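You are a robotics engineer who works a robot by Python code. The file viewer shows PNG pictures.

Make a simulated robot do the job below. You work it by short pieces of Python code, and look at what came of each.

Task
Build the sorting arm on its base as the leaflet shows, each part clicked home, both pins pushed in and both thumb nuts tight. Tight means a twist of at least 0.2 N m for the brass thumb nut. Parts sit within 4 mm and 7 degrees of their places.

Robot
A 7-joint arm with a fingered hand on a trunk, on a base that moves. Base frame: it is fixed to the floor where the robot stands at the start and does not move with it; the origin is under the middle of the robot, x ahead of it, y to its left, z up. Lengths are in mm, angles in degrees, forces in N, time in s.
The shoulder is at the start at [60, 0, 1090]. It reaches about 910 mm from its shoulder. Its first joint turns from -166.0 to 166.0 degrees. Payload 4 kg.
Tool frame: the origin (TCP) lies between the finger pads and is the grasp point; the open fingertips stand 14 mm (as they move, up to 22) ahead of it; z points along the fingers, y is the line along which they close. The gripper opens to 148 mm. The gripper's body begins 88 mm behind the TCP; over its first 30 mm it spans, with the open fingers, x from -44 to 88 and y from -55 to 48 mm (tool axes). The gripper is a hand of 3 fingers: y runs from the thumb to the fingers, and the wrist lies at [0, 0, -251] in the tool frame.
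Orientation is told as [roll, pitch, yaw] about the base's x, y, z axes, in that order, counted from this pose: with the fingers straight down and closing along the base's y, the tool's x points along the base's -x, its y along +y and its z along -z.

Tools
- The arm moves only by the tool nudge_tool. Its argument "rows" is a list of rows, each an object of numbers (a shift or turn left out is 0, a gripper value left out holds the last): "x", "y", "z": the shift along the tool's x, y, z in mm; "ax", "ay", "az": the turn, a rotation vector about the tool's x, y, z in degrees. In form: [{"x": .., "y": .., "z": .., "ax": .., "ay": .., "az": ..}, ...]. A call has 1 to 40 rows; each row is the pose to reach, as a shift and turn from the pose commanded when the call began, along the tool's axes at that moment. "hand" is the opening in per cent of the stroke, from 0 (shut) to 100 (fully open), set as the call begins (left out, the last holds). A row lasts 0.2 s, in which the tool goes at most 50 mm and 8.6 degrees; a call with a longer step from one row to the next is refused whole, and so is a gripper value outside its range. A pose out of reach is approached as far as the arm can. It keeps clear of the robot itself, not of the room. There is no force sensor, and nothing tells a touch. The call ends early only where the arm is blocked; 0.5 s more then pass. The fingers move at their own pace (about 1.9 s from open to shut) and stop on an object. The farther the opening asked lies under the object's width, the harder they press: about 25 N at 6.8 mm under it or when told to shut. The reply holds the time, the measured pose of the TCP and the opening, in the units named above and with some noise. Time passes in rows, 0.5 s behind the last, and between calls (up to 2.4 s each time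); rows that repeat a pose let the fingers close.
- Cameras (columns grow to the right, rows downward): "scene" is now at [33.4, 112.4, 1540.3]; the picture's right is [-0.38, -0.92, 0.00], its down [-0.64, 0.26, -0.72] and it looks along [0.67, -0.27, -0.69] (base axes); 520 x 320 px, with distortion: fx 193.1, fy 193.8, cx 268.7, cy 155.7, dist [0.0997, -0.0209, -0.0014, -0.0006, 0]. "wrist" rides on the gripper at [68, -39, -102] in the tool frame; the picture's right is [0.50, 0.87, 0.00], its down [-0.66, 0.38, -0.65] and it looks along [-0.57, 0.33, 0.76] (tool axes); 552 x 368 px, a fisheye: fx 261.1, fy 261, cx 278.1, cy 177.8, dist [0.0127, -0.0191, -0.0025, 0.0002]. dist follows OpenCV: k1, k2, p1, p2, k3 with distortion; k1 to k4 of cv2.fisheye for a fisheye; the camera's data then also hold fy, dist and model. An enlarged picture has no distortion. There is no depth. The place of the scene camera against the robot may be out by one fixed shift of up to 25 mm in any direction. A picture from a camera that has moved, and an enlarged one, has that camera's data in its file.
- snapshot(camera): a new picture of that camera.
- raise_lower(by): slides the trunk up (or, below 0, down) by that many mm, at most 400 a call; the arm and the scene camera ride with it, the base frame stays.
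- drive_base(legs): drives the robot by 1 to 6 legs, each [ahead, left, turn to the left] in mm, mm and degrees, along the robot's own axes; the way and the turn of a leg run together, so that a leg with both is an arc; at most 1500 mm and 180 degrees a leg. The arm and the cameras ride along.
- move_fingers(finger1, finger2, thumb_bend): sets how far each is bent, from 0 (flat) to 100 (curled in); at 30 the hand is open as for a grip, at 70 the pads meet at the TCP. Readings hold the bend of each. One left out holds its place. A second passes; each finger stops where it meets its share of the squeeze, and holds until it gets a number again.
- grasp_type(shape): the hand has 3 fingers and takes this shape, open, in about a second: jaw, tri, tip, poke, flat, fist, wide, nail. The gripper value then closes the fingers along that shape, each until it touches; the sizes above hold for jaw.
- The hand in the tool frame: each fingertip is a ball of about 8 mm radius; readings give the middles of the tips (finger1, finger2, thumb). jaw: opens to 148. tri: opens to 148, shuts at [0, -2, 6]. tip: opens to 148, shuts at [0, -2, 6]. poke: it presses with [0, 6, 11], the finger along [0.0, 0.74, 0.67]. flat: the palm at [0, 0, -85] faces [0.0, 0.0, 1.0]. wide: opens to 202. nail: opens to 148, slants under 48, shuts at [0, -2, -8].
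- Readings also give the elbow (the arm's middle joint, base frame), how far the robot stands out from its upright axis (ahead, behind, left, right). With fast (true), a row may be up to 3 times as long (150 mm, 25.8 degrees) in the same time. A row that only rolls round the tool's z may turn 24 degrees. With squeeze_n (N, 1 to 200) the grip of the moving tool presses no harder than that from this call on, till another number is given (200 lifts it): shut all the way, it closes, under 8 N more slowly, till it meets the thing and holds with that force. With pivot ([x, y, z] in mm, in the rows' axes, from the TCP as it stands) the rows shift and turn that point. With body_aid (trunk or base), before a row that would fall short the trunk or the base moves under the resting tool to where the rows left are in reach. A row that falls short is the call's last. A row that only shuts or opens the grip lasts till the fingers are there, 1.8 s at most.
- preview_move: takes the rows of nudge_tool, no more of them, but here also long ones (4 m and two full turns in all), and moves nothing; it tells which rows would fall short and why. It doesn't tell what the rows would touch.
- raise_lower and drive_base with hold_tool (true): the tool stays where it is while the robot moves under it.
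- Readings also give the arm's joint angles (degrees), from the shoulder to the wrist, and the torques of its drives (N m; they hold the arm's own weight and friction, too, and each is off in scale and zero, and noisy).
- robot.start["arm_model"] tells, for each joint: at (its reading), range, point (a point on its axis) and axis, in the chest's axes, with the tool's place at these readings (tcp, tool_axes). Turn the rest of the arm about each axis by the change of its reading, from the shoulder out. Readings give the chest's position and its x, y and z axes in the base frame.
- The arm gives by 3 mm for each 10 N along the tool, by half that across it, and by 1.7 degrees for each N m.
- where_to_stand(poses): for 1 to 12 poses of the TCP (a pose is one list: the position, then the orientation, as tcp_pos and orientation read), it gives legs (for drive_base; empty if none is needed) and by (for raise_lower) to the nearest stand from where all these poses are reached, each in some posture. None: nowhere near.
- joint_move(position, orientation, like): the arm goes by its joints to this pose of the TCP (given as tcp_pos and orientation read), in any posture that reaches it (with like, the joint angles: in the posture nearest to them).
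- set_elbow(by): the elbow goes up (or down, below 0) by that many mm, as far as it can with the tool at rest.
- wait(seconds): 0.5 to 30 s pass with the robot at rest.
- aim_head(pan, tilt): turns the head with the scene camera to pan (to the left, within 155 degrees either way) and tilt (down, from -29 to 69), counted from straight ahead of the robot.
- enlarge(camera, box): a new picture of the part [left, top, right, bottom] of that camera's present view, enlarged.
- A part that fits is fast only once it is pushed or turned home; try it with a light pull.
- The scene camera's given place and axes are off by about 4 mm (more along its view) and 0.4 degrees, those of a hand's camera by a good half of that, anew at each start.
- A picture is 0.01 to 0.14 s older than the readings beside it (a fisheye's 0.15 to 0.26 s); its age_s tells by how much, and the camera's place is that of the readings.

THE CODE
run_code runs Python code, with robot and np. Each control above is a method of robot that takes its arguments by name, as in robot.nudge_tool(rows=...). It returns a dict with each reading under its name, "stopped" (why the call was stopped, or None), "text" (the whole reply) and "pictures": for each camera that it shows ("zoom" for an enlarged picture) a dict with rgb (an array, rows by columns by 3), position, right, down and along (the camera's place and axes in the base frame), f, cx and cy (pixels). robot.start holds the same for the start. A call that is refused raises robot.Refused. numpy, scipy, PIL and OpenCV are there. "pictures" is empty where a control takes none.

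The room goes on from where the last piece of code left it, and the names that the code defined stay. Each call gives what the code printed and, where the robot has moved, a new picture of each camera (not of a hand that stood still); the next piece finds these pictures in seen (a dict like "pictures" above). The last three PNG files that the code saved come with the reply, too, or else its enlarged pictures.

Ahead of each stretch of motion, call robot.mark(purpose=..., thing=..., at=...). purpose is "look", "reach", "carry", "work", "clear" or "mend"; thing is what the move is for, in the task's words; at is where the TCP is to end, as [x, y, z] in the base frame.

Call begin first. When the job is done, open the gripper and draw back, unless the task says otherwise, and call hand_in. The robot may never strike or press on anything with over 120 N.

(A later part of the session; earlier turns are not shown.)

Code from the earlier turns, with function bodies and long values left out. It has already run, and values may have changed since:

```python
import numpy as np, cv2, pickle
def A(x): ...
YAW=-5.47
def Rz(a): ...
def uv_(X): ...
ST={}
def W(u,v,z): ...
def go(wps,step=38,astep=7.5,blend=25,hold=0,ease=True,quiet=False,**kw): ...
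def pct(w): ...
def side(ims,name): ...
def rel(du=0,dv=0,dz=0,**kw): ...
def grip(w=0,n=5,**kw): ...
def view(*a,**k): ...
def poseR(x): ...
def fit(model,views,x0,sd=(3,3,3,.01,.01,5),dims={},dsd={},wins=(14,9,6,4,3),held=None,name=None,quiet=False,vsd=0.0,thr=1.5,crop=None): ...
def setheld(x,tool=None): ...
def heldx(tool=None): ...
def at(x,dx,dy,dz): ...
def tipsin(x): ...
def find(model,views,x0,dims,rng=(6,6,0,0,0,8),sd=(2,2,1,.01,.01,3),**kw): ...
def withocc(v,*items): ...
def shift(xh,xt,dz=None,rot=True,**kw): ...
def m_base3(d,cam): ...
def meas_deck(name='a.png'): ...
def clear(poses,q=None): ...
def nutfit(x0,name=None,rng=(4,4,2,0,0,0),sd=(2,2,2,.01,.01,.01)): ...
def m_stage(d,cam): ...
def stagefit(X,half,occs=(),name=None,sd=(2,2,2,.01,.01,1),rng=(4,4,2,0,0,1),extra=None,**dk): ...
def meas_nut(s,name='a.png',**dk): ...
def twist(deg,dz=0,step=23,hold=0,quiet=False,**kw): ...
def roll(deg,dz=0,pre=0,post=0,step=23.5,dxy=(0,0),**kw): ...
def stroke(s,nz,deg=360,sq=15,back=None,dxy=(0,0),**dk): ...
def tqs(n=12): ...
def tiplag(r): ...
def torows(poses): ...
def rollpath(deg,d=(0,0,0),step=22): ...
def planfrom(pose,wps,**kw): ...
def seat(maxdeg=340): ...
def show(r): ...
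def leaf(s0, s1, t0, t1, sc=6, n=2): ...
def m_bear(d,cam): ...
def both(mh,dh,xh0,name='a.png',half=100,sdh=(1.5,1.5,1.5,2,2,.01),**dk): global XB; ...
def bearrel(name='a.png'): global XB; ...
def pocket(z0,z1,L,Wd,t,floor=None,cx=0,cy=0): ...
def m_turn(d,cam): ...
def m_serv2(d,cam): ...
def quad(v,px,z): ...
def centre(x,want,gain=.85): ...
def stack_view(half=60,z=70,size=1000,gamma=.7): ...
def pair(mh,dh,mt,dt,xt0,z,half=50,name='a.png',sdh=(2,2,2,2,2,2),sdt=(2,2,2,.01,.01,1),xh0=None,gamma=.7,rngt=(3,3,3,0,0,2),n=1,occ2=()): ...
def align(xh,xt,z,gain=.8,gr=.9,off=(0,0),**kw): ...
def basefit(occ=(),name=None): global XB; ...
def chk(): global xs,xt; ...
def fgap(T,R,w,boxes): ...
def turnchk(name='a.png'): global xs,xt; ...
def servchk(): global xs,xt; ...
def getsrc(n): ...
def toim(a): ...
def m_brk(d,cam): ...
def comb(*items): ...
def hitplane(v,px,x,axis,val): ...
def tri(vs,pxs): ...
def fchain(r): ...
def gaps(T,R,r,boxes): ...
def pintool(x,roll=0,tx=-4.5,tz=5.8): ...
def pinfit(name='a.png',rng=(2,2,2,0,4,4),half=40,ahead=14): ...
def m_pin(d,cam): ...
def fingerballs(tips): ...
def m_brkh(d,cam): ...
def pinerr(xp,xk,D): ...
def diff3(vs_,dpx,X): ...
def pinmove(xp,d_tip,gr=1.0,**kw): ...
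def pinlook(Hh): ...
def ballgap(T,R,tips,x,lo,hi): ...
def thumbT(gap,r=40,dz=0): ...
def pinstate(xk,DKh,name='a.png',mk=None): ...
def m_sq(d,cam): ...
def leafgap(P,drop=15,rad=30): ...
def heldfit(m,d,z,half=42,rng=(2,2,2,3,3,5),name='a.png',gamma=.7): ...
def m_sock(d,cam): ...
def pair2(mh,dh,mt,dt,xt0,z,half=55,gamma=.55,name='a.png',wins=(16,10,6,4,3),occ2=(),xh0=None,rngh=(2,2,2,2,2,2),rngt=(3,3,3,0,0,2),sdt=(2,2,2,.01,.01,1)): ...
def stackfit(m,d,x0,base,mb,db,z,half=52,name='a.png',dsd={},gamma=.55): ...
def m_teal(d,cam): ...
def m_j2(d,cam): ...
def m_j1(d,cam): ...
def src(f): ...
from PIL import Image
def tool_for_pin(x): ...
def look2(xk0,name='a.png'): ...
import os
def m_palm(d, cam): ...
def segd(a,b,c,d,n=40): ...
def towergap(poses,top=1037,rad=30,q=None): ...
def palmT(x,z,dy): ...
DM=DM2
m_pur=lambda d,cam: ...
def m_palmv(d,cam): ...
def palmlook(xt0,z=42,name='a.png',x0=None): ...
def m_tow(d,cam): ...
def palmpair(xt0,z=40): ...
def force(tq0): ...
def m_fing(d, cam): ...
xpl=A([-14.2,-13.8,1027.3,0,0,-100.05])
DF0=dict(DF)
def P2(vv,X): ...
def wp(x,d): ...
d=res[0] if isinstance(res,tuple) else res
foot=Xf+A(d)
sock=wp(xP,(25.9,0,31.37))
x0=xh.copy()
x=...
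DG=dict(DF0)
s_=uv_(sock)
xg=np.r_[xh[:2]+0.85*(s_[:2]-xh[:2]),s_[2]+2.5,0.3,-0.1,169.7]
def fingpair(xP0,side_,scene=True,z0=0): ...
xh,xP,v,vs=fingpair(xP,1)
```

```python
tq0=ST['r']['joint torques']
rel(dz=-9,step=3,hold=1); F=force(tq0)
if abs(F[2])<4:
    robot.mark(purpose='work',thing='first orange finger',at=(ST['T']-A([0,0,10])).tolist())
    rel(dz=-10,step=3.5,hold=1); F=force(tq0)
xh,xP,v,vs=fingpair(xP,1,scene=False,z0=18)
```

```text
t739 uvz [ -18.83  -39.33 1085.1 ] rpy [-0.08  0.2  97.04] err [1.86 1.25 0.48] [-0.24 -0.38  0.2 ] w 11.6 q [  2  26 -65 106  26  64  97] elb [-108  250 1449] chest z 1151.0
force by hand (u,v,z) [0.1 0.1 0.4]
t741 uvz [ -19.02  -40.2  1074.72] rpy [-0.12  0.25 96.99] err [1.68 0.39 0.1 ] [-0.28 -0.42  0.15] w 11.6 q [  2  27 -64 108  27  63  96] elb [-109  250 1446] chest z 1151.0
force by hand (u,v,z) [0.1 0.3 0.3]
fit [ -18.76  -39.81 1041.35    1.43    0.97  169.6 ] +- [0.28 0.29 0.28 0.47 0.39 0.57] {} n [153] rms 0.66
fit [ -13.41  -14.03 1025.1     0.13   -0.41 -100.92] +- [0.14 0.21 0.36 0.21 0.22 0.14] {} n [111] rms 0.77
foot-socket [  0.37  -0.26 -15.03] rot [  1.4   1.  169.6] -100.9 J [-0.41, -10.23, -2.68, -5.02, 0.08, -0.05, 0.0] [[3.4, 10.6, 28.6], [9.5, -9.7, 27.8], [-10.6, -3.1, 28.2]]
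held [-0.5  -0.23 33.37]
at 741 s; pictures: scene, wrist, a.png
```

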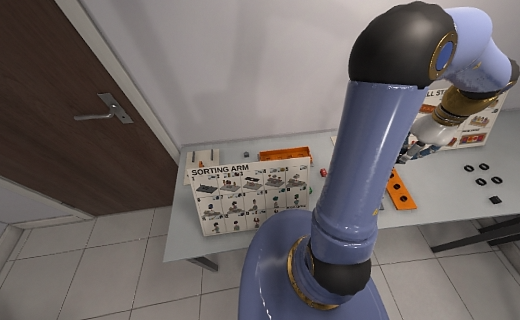

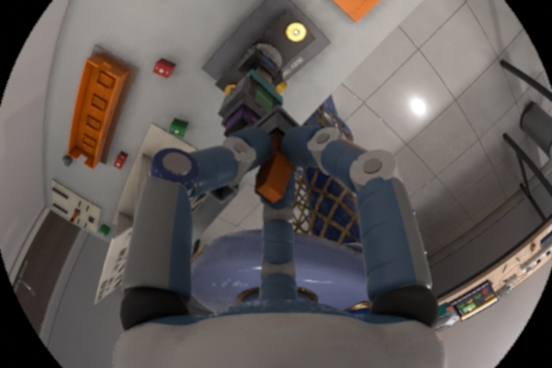

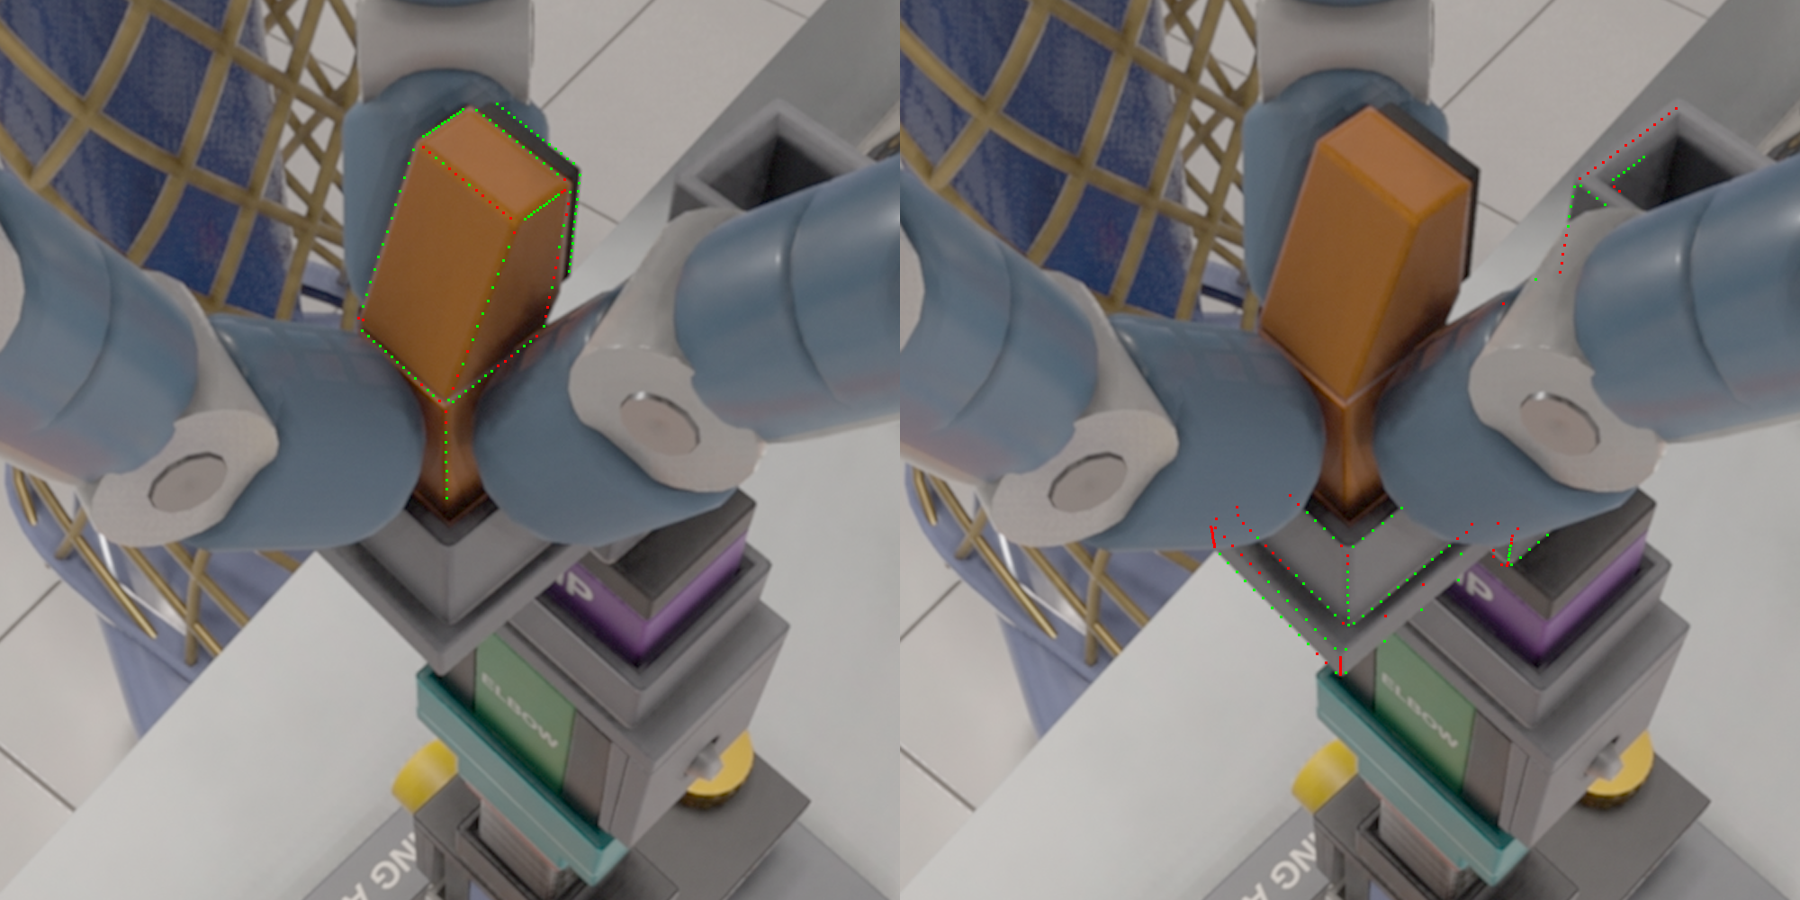

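```python
rel(dz=-5.5,step=2,hold=2); F=force(tq0)
xh,xP,v,vs=fingpair(xP,1,scene=False,z0=18)
```

```text
t743 uvz [ -19.86  -39.64 1073.45] rpy [-0.17  0.37 97.06] err [0.83 0.95 4.33] [-0.39 -0.49  0.22] w 12.6 q [  3  27 -64 108  27  62  96] elb [-101  248 1443] chest z 1151.1
force by hand (u,v,z) [  0.4   1.4 -12.4]
fit [ -19.85  -39.26 1041.19    1.23    0.93  169.61] +- [0.31 0.28 0.29 0.49 0.43 0.59] {} n [153] rms 0.76
fit [ -14.43  -13.63 1025.48    0.2    -0.46 -100.74] +- [0.14 0.21 0.34 0.2  0.22 0.12] {} n [121] rms 0.8
foot-socket [  0.21  -0.43 -15.52] rot [  1.2   0.9 169.6] -100.7 J [-0.7, -6.97, -0.5, -1.25, 0.21, 0.2, 0.03] [[4.0, 10.3, 28.0], [10.8, -8.4, 26.9], [-10.9, -3.0, 27.1]]
held [-0.58  0.03 32.25]
at 743 s; pictures: scene, wrist, a.png
```

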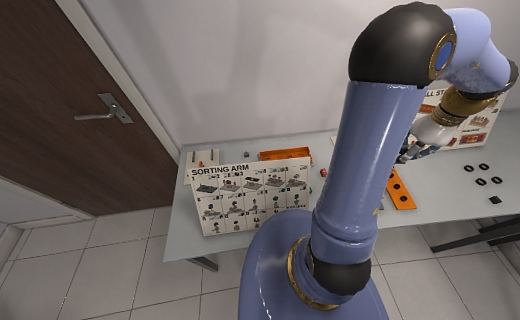

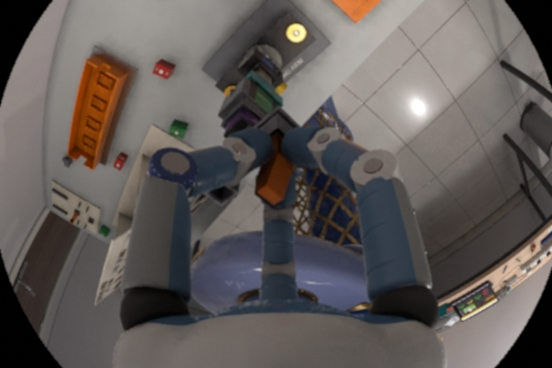

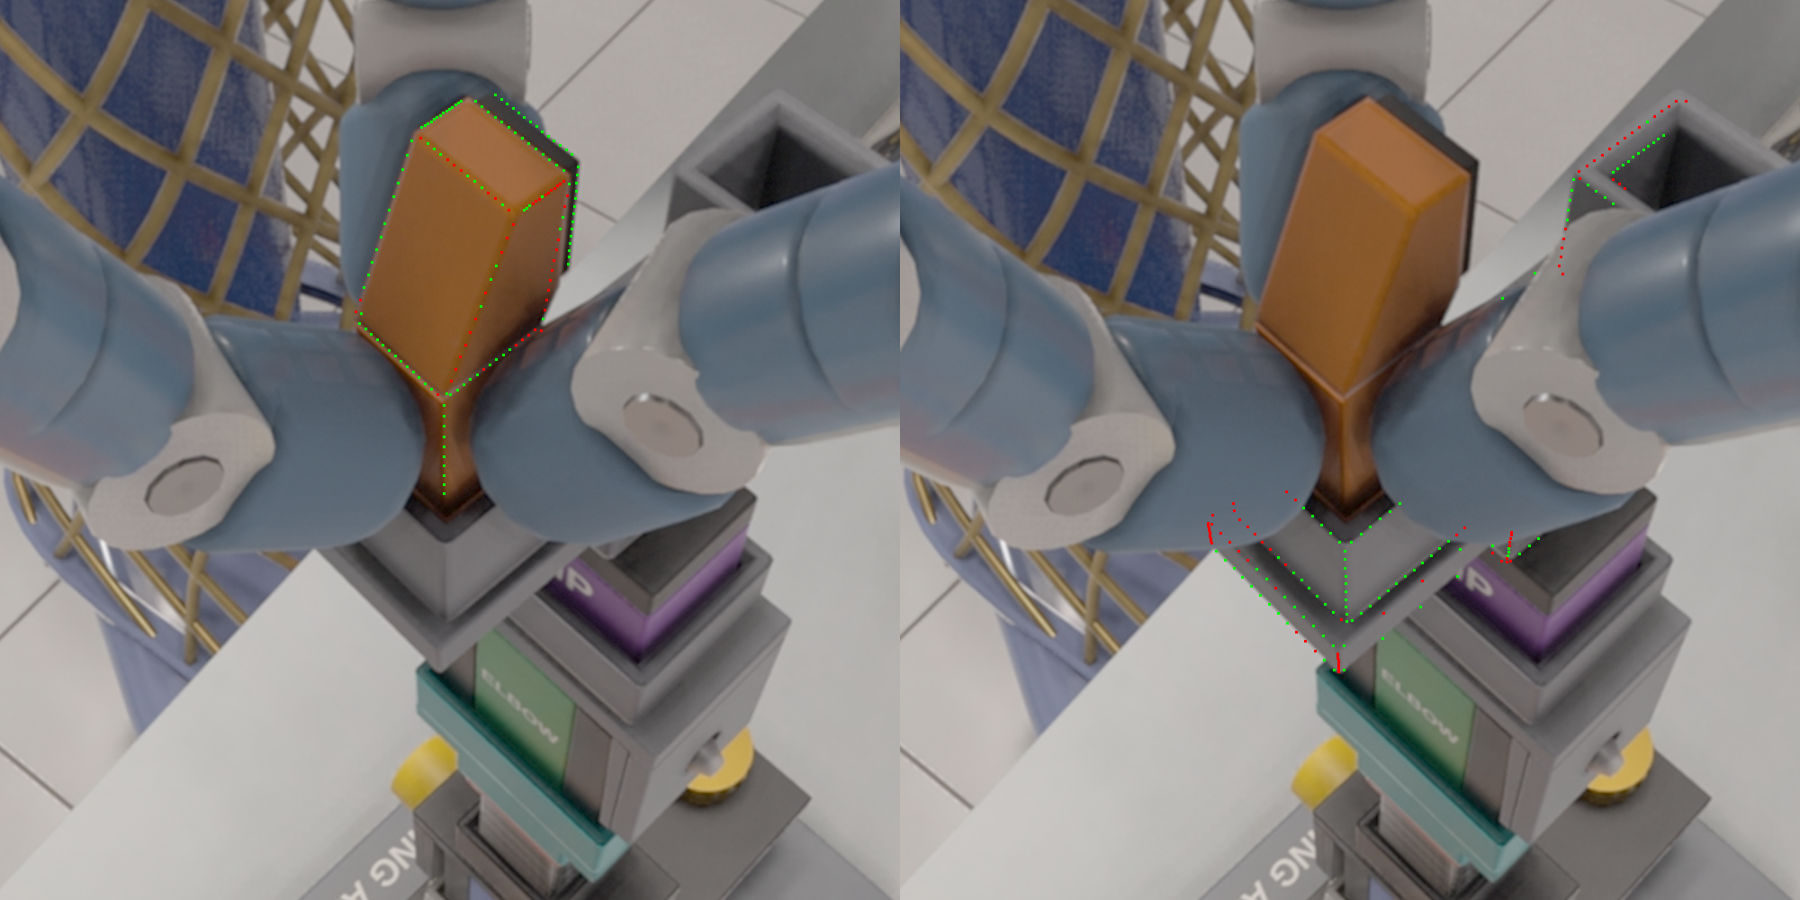

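```python
rel(dz=7.3,step=3,hold=2); F=force(tq0)
xh,xP,v,vs=fingpair(xP,1,scene=False,z0=18)
```

```text
t745 uvz [ -19.98  -39.05 1076.54] rpy [-0.06  0.27 97.03] err [0.71 1.54 0.12] [-0.31 -0.36  0.18] w 12.6 q [  2  26 -64 107  27  63  96] elb [-106  250 1445] chest z 1151.0
force by hand (u,v,z) [-0.1  0.2  0.1]
fit [ -20.16  -38.42 1043.65    2.05    1.25  169.35] +- [0.26 0.3  0.27 0.46 0.34 0.59] {} n [146] rms 0.67
fit [ -14.74  -12.62 1025.69    0.1    -0.45 -100.9 ] +- [0.14 0.21 0.38 0.23 0.21 0.16] {} n [125] rms 0.81
foot-socket [  0.4   -0.3  -13.33] rot [  2.1   1.2 169.3] -100.9 J [-0.37, -9.89, -2.84, -5.16, 0.04, -0.03, 0.03] [[4.0, 10.2, 28.8], [9.8, -10.2, 27.0], [-10.9, -3.2, 27.7]]
held [-0.8   0.13 32.89]
at 745 s; pictures: scene, wrist, a.png
```

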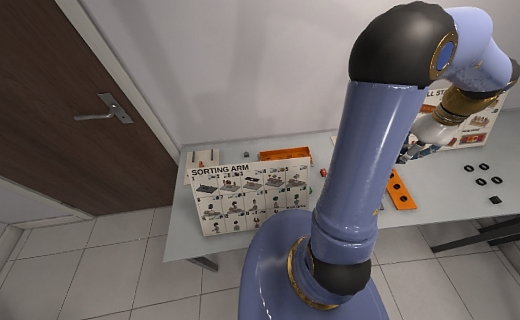

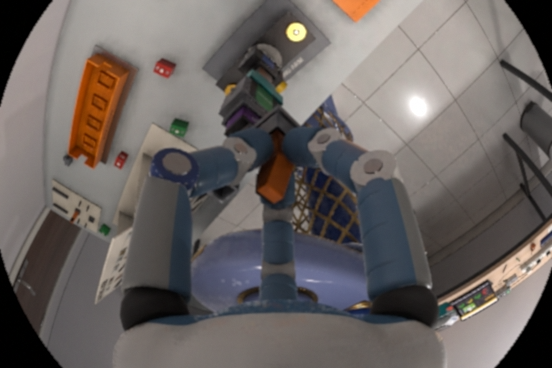

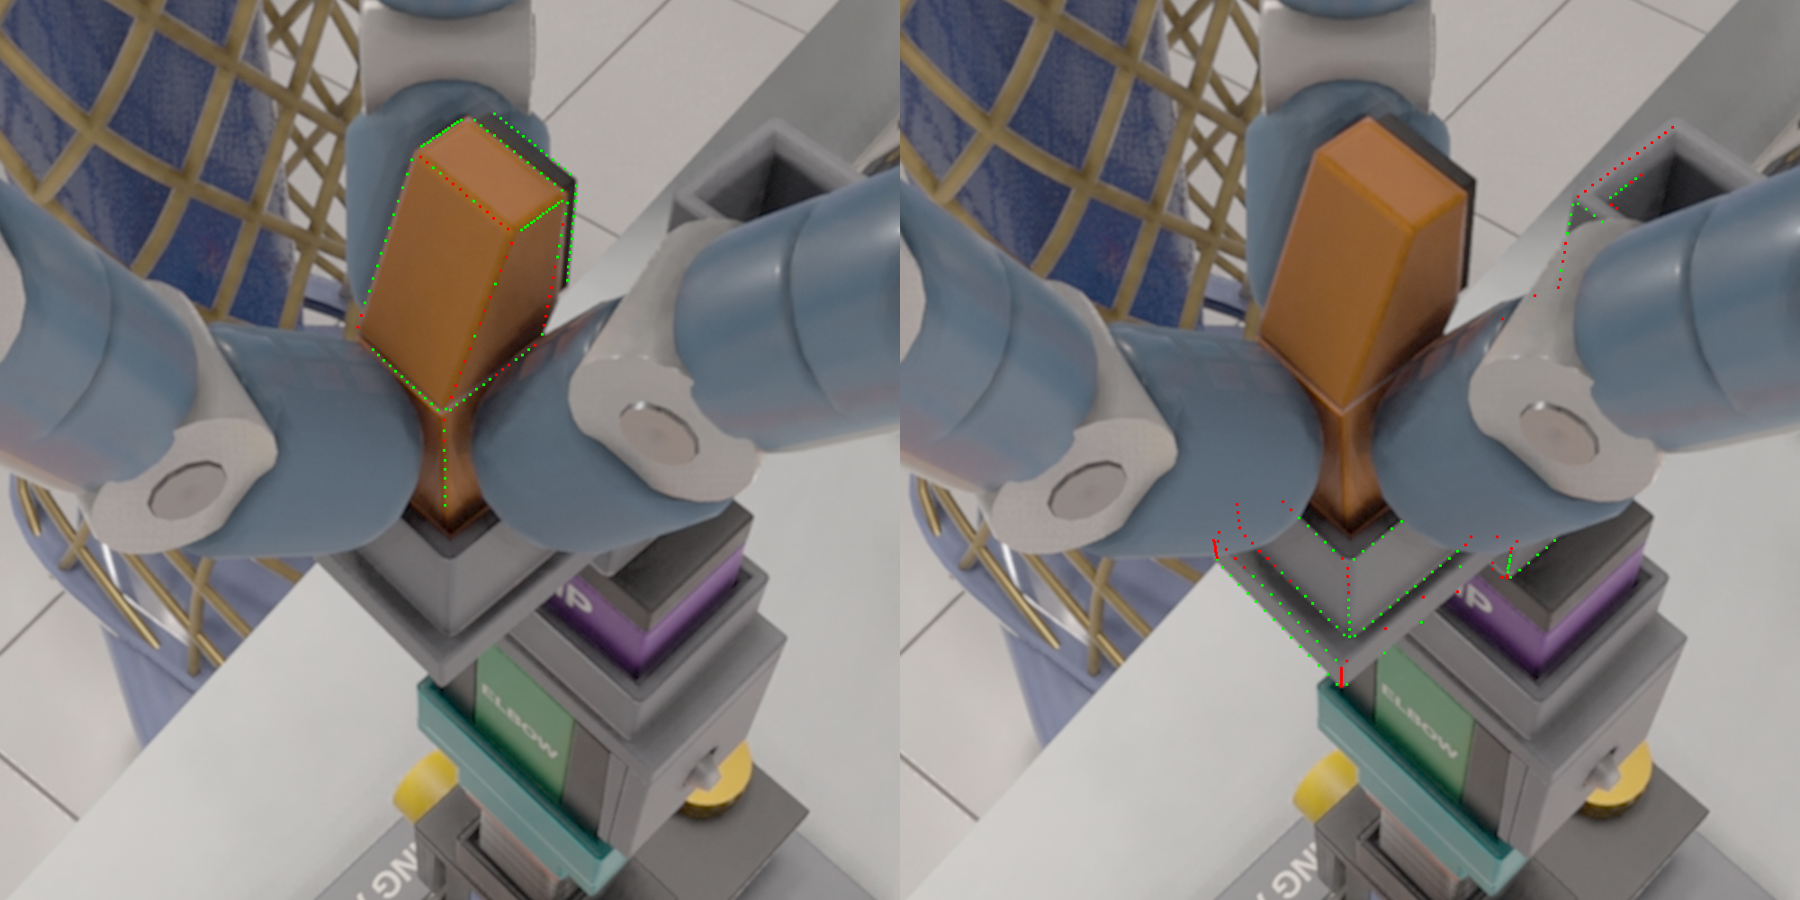

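```python
rel(dz=6,step=6,hold=1,hand=pct(0.5),squeeze_n=22); print(ST['r']['fingertips'])
rel(dz=-13.5,step=3.5,hold=1); F=force(tq0)
rel(dz=-2.8,step=1.5,hold=2); F=force(tq0)
xh,xP,v,vs=fingpair(xP,1,scene=False,z0=18)
```

```text
t746 uvz [ -19.97  -39.74 1081.31] rpy [-0.16  0.23 96.97] err [ 0.72  0.84 -1.11] [-0.26 -0.46  0.13] w 12.5 q [  2  26 -64 107  26  64  97] elb [-105  252 1448] chest z 1151.0
[[8.9, 6.5, 4.4], [-12.3, 5.9, 5.3], [0.6, -11.7, 5.4]]
t747 uvz [ -20.25  -40.11 1073.07] rpy [-0.19  0.34 97.04] err [0.44 0.48 4.15] [-0.36 -0.51  0.2 ] w 12.7 q [  3  27 -64 108  27  62  96] elb [-104  246 1445] chest z 1151.3
force by hand (u,v,z) [  0.    1.8 -14.8]
t749 uvz [ -19.57  -40.57 1070.96] rpy [-0.28  0.29 97.06] err [1.12 0.02 4.84] [-0.3  -0.59  0.22] w 13.8 q [  3  27 -64 108  27  62  96] elb [-104  247 1445] chest z 1151.3
force by hand (u,v,z) [  0.3   2.9 -15. ]
fit [ -19.66  -39.85 1038.13    1.55    1.05  169.64] +- [0.38 0.47 0.47 0.72 0.53 0.95] {} n [70] rms 0.57
fit [ -14.2   -11.68 1024.93    0.12   -0.45 -101.03] +- [0.17 0.24 0.36 0.27 0.27 0.17] {} n [80] rms 0.76
foot-socket [  2.74   0.12 -18.07] rot [  1.5   1.1 169.6] -101.0 J [-1.18, -6.06, 0.27, -0.31, 0.22, 0.6, 0.03] [[2.7, 7.0, 29.3], [11.2, -4.8, 29.0], [-10.3, -3.4, 28.4]]
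held [-0.89  0.17 32.83]
at 749 s; pictures: scene, wrist, a.png
```

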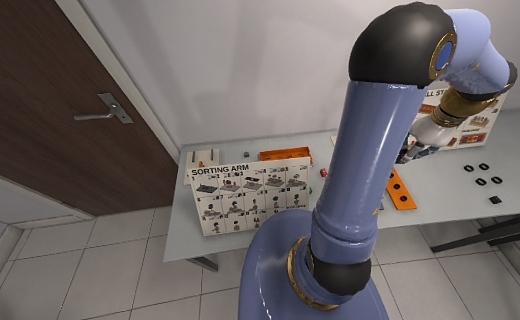

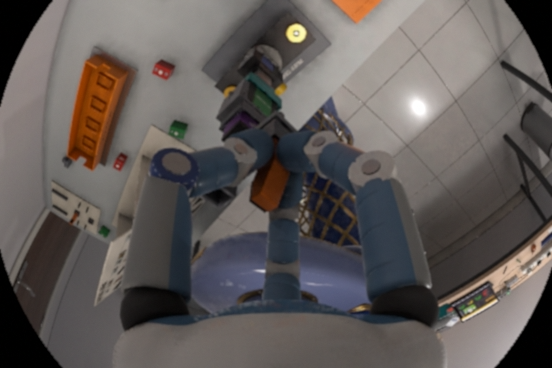

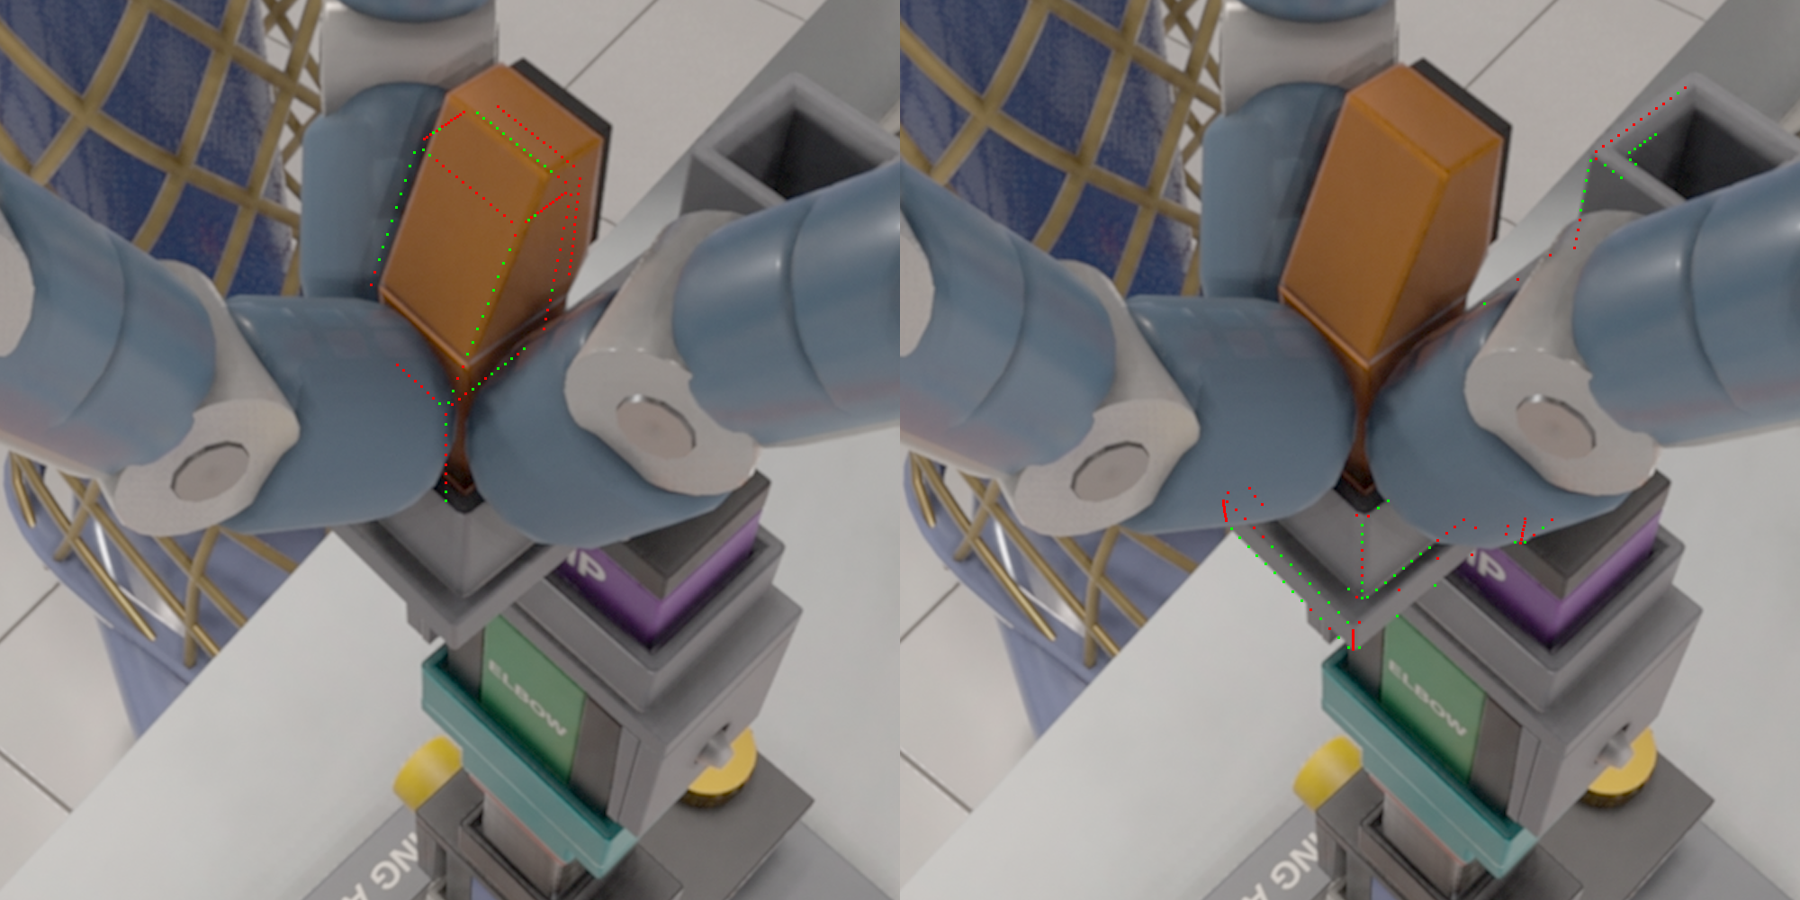

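```python
rel(dz=7.5,step=3,hold=2,squeeze_n=14); F=force(tq0); print(ST['r']['fingertips'])
v=view(W(*at(xh,0,0,16)[:3]),46,size=1000,gamma=.55,n=2)
xP,_=find(m_palm,[withocc(v,(xh,m_fing,DG))],xP,DM,rng=(3,3,3,0,0,1),sd=(2,2,2,.3,.3,1))
dd=dict(DG); dd['z0']=18
x0=np.r_[at(xP,25.9,0,15.5)[:3],0,0,169.5]
xh,_=find(m_fing,[v],x0,dd,rng=(1,1,4,2,2,2),sd=(.4,.4,3,2,2,2),name='a.png')
print(poseR(xP).T@(W(*xh[:3])-wp(xP,(25.9,0,31.37))),tipsin(xh))
```

```text
t751 uvz [ -19.71  -38.94 1074.38] rpy [-0.07  0.32 97.06] err [0.98 1.65 0.76] [-0.35 -0.38  0.22] w 12.2 q [  2  27 -64 108  27  62  96] elb [-106  250 1446] chest z 1150.8
force by hand (u,v,z) [ 0.9  2.5 -0.5]
[[6.3, 4.3, 4.4], [-9.2, 7.6, 4.9], [0.4, -13.2, 4.9]]
fit [ -13.16   -9.53 1026.04    0.08   -0.46 -101.46] +- [0.16 0.23 0.34 0.27 0.25 0.16] {} n [88] rms 0.7
fit [ -18.39  -35.72 1043.29   -0.07    2.04  167.44] +- [0.23 0.26 0.29 0.47 0.32 0.45] {} n [157] rms 0.85
[  0.75   0.21 -14.04] [[  3.43  11.06  26.51]
 [ 11.72  -2.43  25.76]
 [-11.08  -0.37  26.61]]
at 751 s; pictures: scene, wrist, a.png
```

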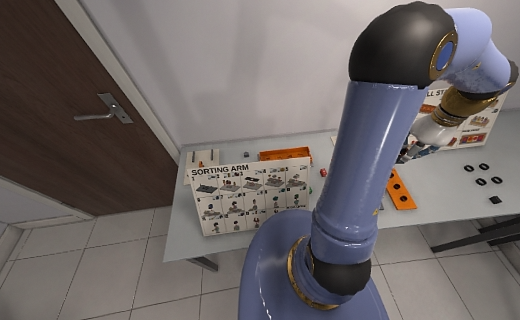

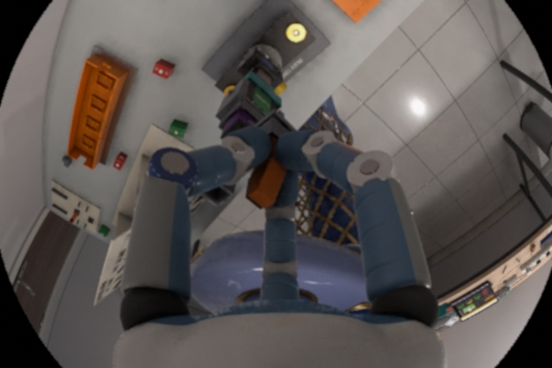

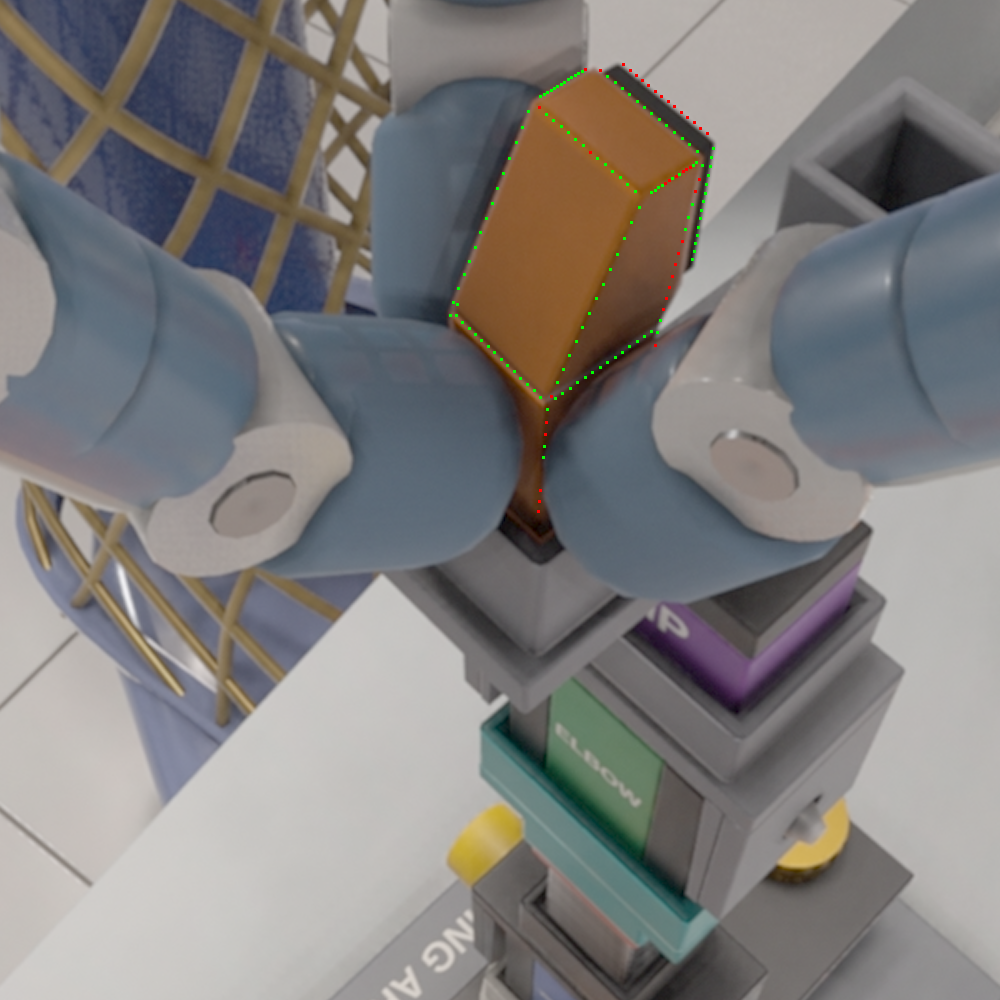

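```python
grip(28,3,squeeze_n=60); F=force(tq0)
v=view(W(*at(xh,0,0,16)[:3]),46,size=1000,gamma=.55,n=2)
xP,_=find(m_palm,[withocc(v,(xh,m_fing,DG))],xpl,DM,rng=(3,3,3,0,0,1),sd=(2,2,2,.3,.3,1),name='b.png')
x0=np.r_[at(xP,25.9,0,15.5)[:3],0,0,169.5]
xh,_=find(m_fing,[v],x0,dd,rng=(1,1,4,2,2,2),sd=(.4,.4,3,2,2,2),name='a.png')
print(poseR(xP).T@(W(*xh[:3])-wp(xP,(25.9,0,31.37))),tipsin(xh)); v_before=v; xP_before=xP; xh_before=xh
```

```text
t752 uvz [ -19.55  -38.86 1073.25] rpy [-0.15  0.13 97.04] err [ 1.14  1.73 -0.37] [-0.15 -0.44  0.2 ] w 26.4 q [  2  27 -64 108  27  62  96] elb [-106  253 1445] chest z 1150.8
   tips [[19.4, 11.3, 6.0], [-18.8, 10.6, 6.8], [0.4, -22.3, 6.3]] [63.0, 62.0, 63.0]
force by hand (u,v,z) [-0.1  0.1  0.8]
fit [ -14.29  -13.23 1025.77   -0.04   -0.35 -100.63] +- [0.13 0.19 0.23 0.18 0.22 0.12] {} n [223] rms 0.84
fit [ -18.71  -39.02 1041.85    1.31    0.56  169.35] +- [0.18 0.24 0.29 0.44 0.3  0.37] {} n [171] rms 0.72
[  0.25   0.52 -15.28] [[  6.06  21.39  25.77]
 [ 16.98 -15.18  23.98]
 [-20.18  -6.91  25.3 ]]
at 752 s; pictures: scene, wrist, b.png, a.png
```

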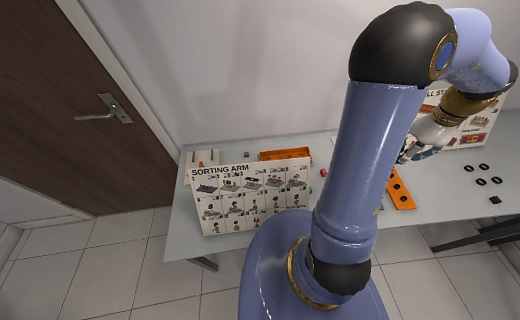

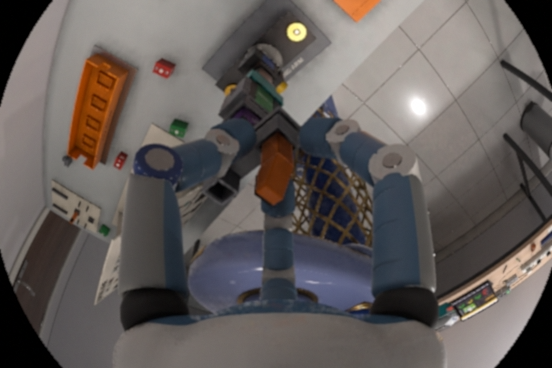

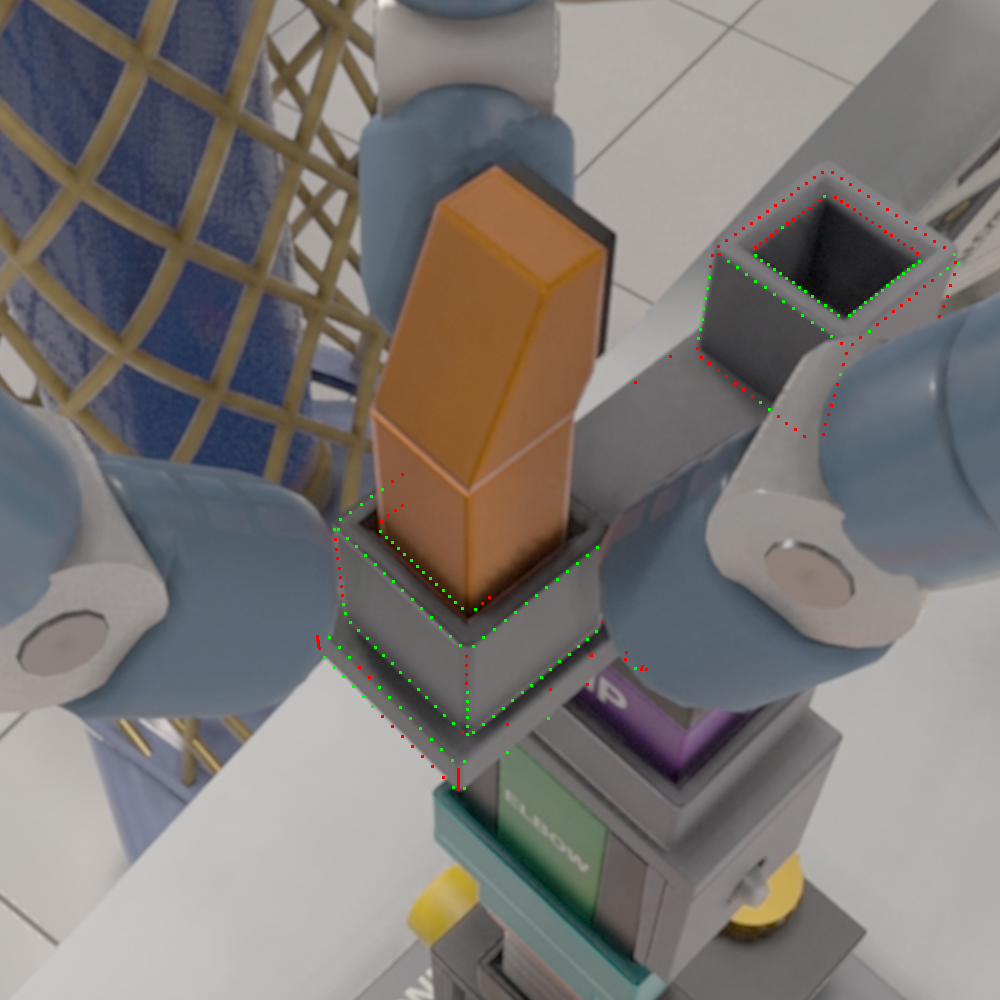

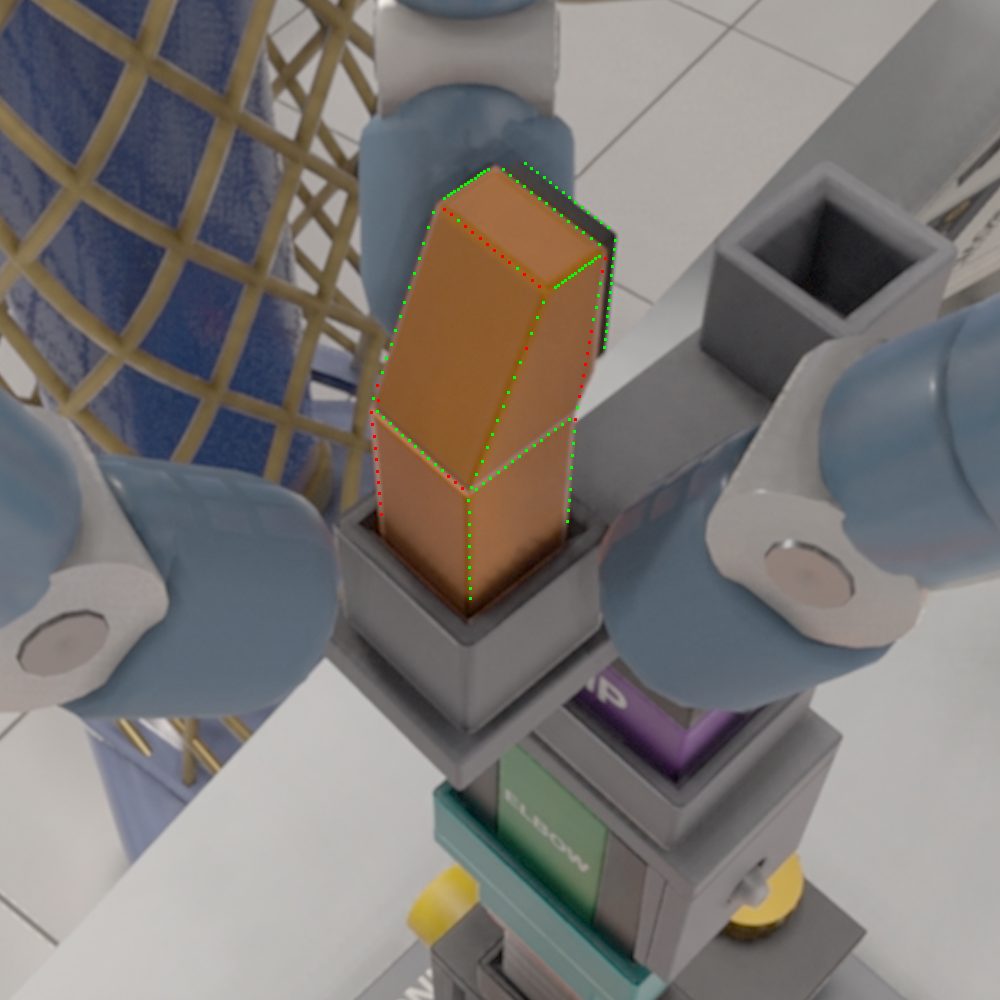

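```python
xf=np.r_[xh[:3],0,0,169.4]
want=A([0,-5.2]); tip=tipsin(xf)[1]
dl=poseR(xf)@A([want[0]-tip[0],want[1]-tip[1],0]); dz=53.1+9.8+4-tip[2]; print(dl,dz)
robot.mark(purpose='work',thing='first orange finger',at=(ST['T']+dl+A([0,0,dz-4])).tolist())
go([(ST['cT']+A([0,0,dz+1]),ST['cR']),(ST['cT']+dl+A([0,0,dz]),ST['cR'])],step=16,blend=5,hold=2)
def seat(xP0,side_,yawf,name='a.png',z=22):
    v=view(wp(xP0,(25.9*side_,0,15.5+z)),46,size=1000,gamma=.55,n=2)
    x0=np.r_[at(xP0,25.9*side_,0,15.5)[:3],0,0,yawf]
    xP,_=find(m_palm,[withocc(v,(x0,m_fing,DG))],xP0,DM,rng=(3,3,3,0,0,1),sd=(2,2,2,.3,.3,1),name='b.png')
    x0=np.r_[at(xP,25.9*side_,0,15.5)[:3],0,0,yawf]; dd=dict(DG); dd['z0']=18
    xh,_=find(m_fing,[v],x0,dd,rng=(.5,.5,3,1,1,1),sd=(.2,.2,3,1,1,1),name='c.png')
    print('foot-rim',(poseR(xP).T@(W(*xh[:3])-wp(xP,(25.9*side_,0,31.37)))).round(2),'tips',tipsin(xh).round(1).tolist())
    side([Image.open('b.png').resize((900,900)),Image.open('c.png').resize((900,900))],name); os.remove('b.png'); os.remove('c.png')
    return xh,xP,v
xh,xP,v=seat(xP,1,169.4); tq0=ST['r']['joint torques']; v_b=v
```

```text
[ 13.35 -13.73   0.  ] 42.37498912213018
t754 uvz [  -6.43  -50.71 1116.65] rpy [-0.13  0.22 97.16] err [-0.34  2.27  0.66] [-0.24 -0.43  0.32] w 26.3 q [  3  27 -64  99  25  70  99] elb [-106  246 1446] chest z 1150.9
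fit [ -15.89  -13.1  1024.77   -0.08   -0.61 -100.72] +- [0.11 0.17 0.26 0.16 0.17 0.1 ] {} n [260] rms 0.81
fit [ -20.34  -39.06 1039.6    -0.51   -0.55  169.16] +- [0.14 0.15 0.44 0.33 0.23 0.37] {} n [159] rms 0.71
foot-rim [  0.42   0.61 -16.53] tips [[-11.9, 31.3, 70.8], [-0.8, -5.3, 70.2], [-38.0, 2.8, 70.4]]
at 754 s; pictures: scene, wrist, a.png
```

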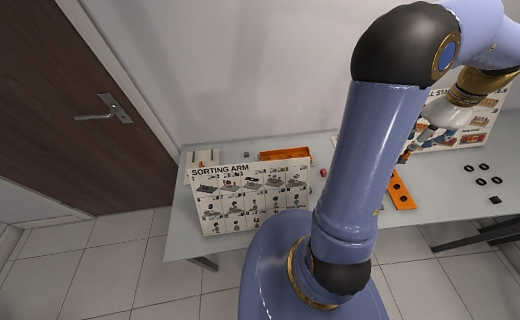

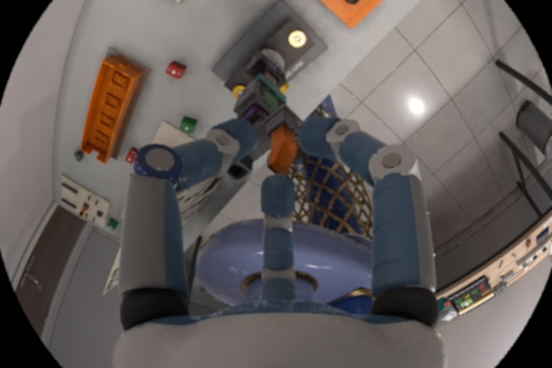

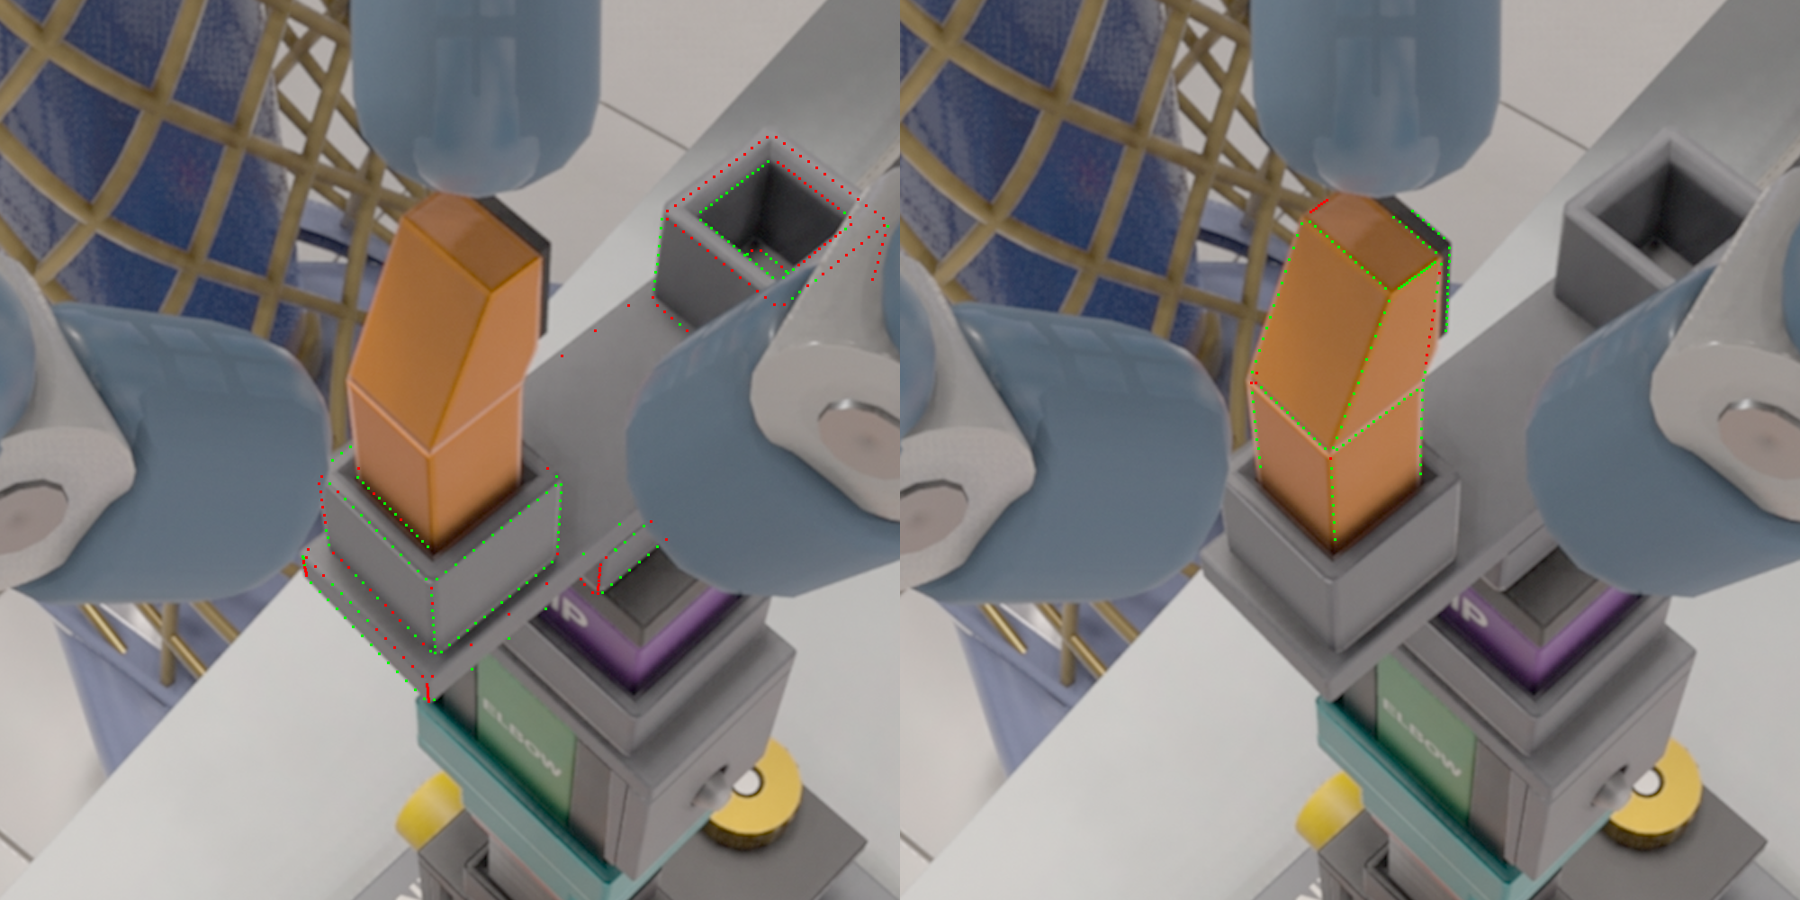

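```python
rel(dz=-12,step=3,hold=1); F=force(tq0)
v1_=view(wp(xP,(25.9,0,37)),32,size=900,gamma=.55,n=1)
d=np.clip((22+F[2])/2.4,0,7); print(d)
if np.hypot(F[0],F[1])<4:
    rel(dz=-d,step=2,hold=2); F=force(tq0)
v2_=view(wp(xP,(25.9,0,37)),32,size=900,gamma=.55,n=1)
side([Image.fromarray(v1_['rgb']),Image.fromarray(v2_['rgb'])],'a.png'); print(ST['r']['fingertips'])
```

```text
t756 uvz [  -5.5   -51.18 1107.45] rpy [-0.04  0.02 97.02] err [0.59 1.8  3.45] [-0.06 -0.32  0.18] w 26.3 q [  4  27 -64 100  26  69  98] elb [-102  244 1443] chest z 1151.9
force by hand (u,v,z) [  0.4   0.  -10.1]
4.973044955496281
t758 uvz [  -5.66  -50.1  1108.61] rpy [ 0.1  -0.2  97.02] err [0.43 2.88 9.59] [ 0.15 -0.15  0.18] w 26.6 q [  4  28 -64 100  26  70  98] elb [-101  242 1442] chest z 1151.9
force by hand (u,v,z) [  0.7   0.  -23.6]
[[19.4, 11.3, 6.0], [-16.9, 9.5, 5.5], [0.4, -22.3, 6.3]]
at 758 s; pictures: scene, wrist, a.png
```

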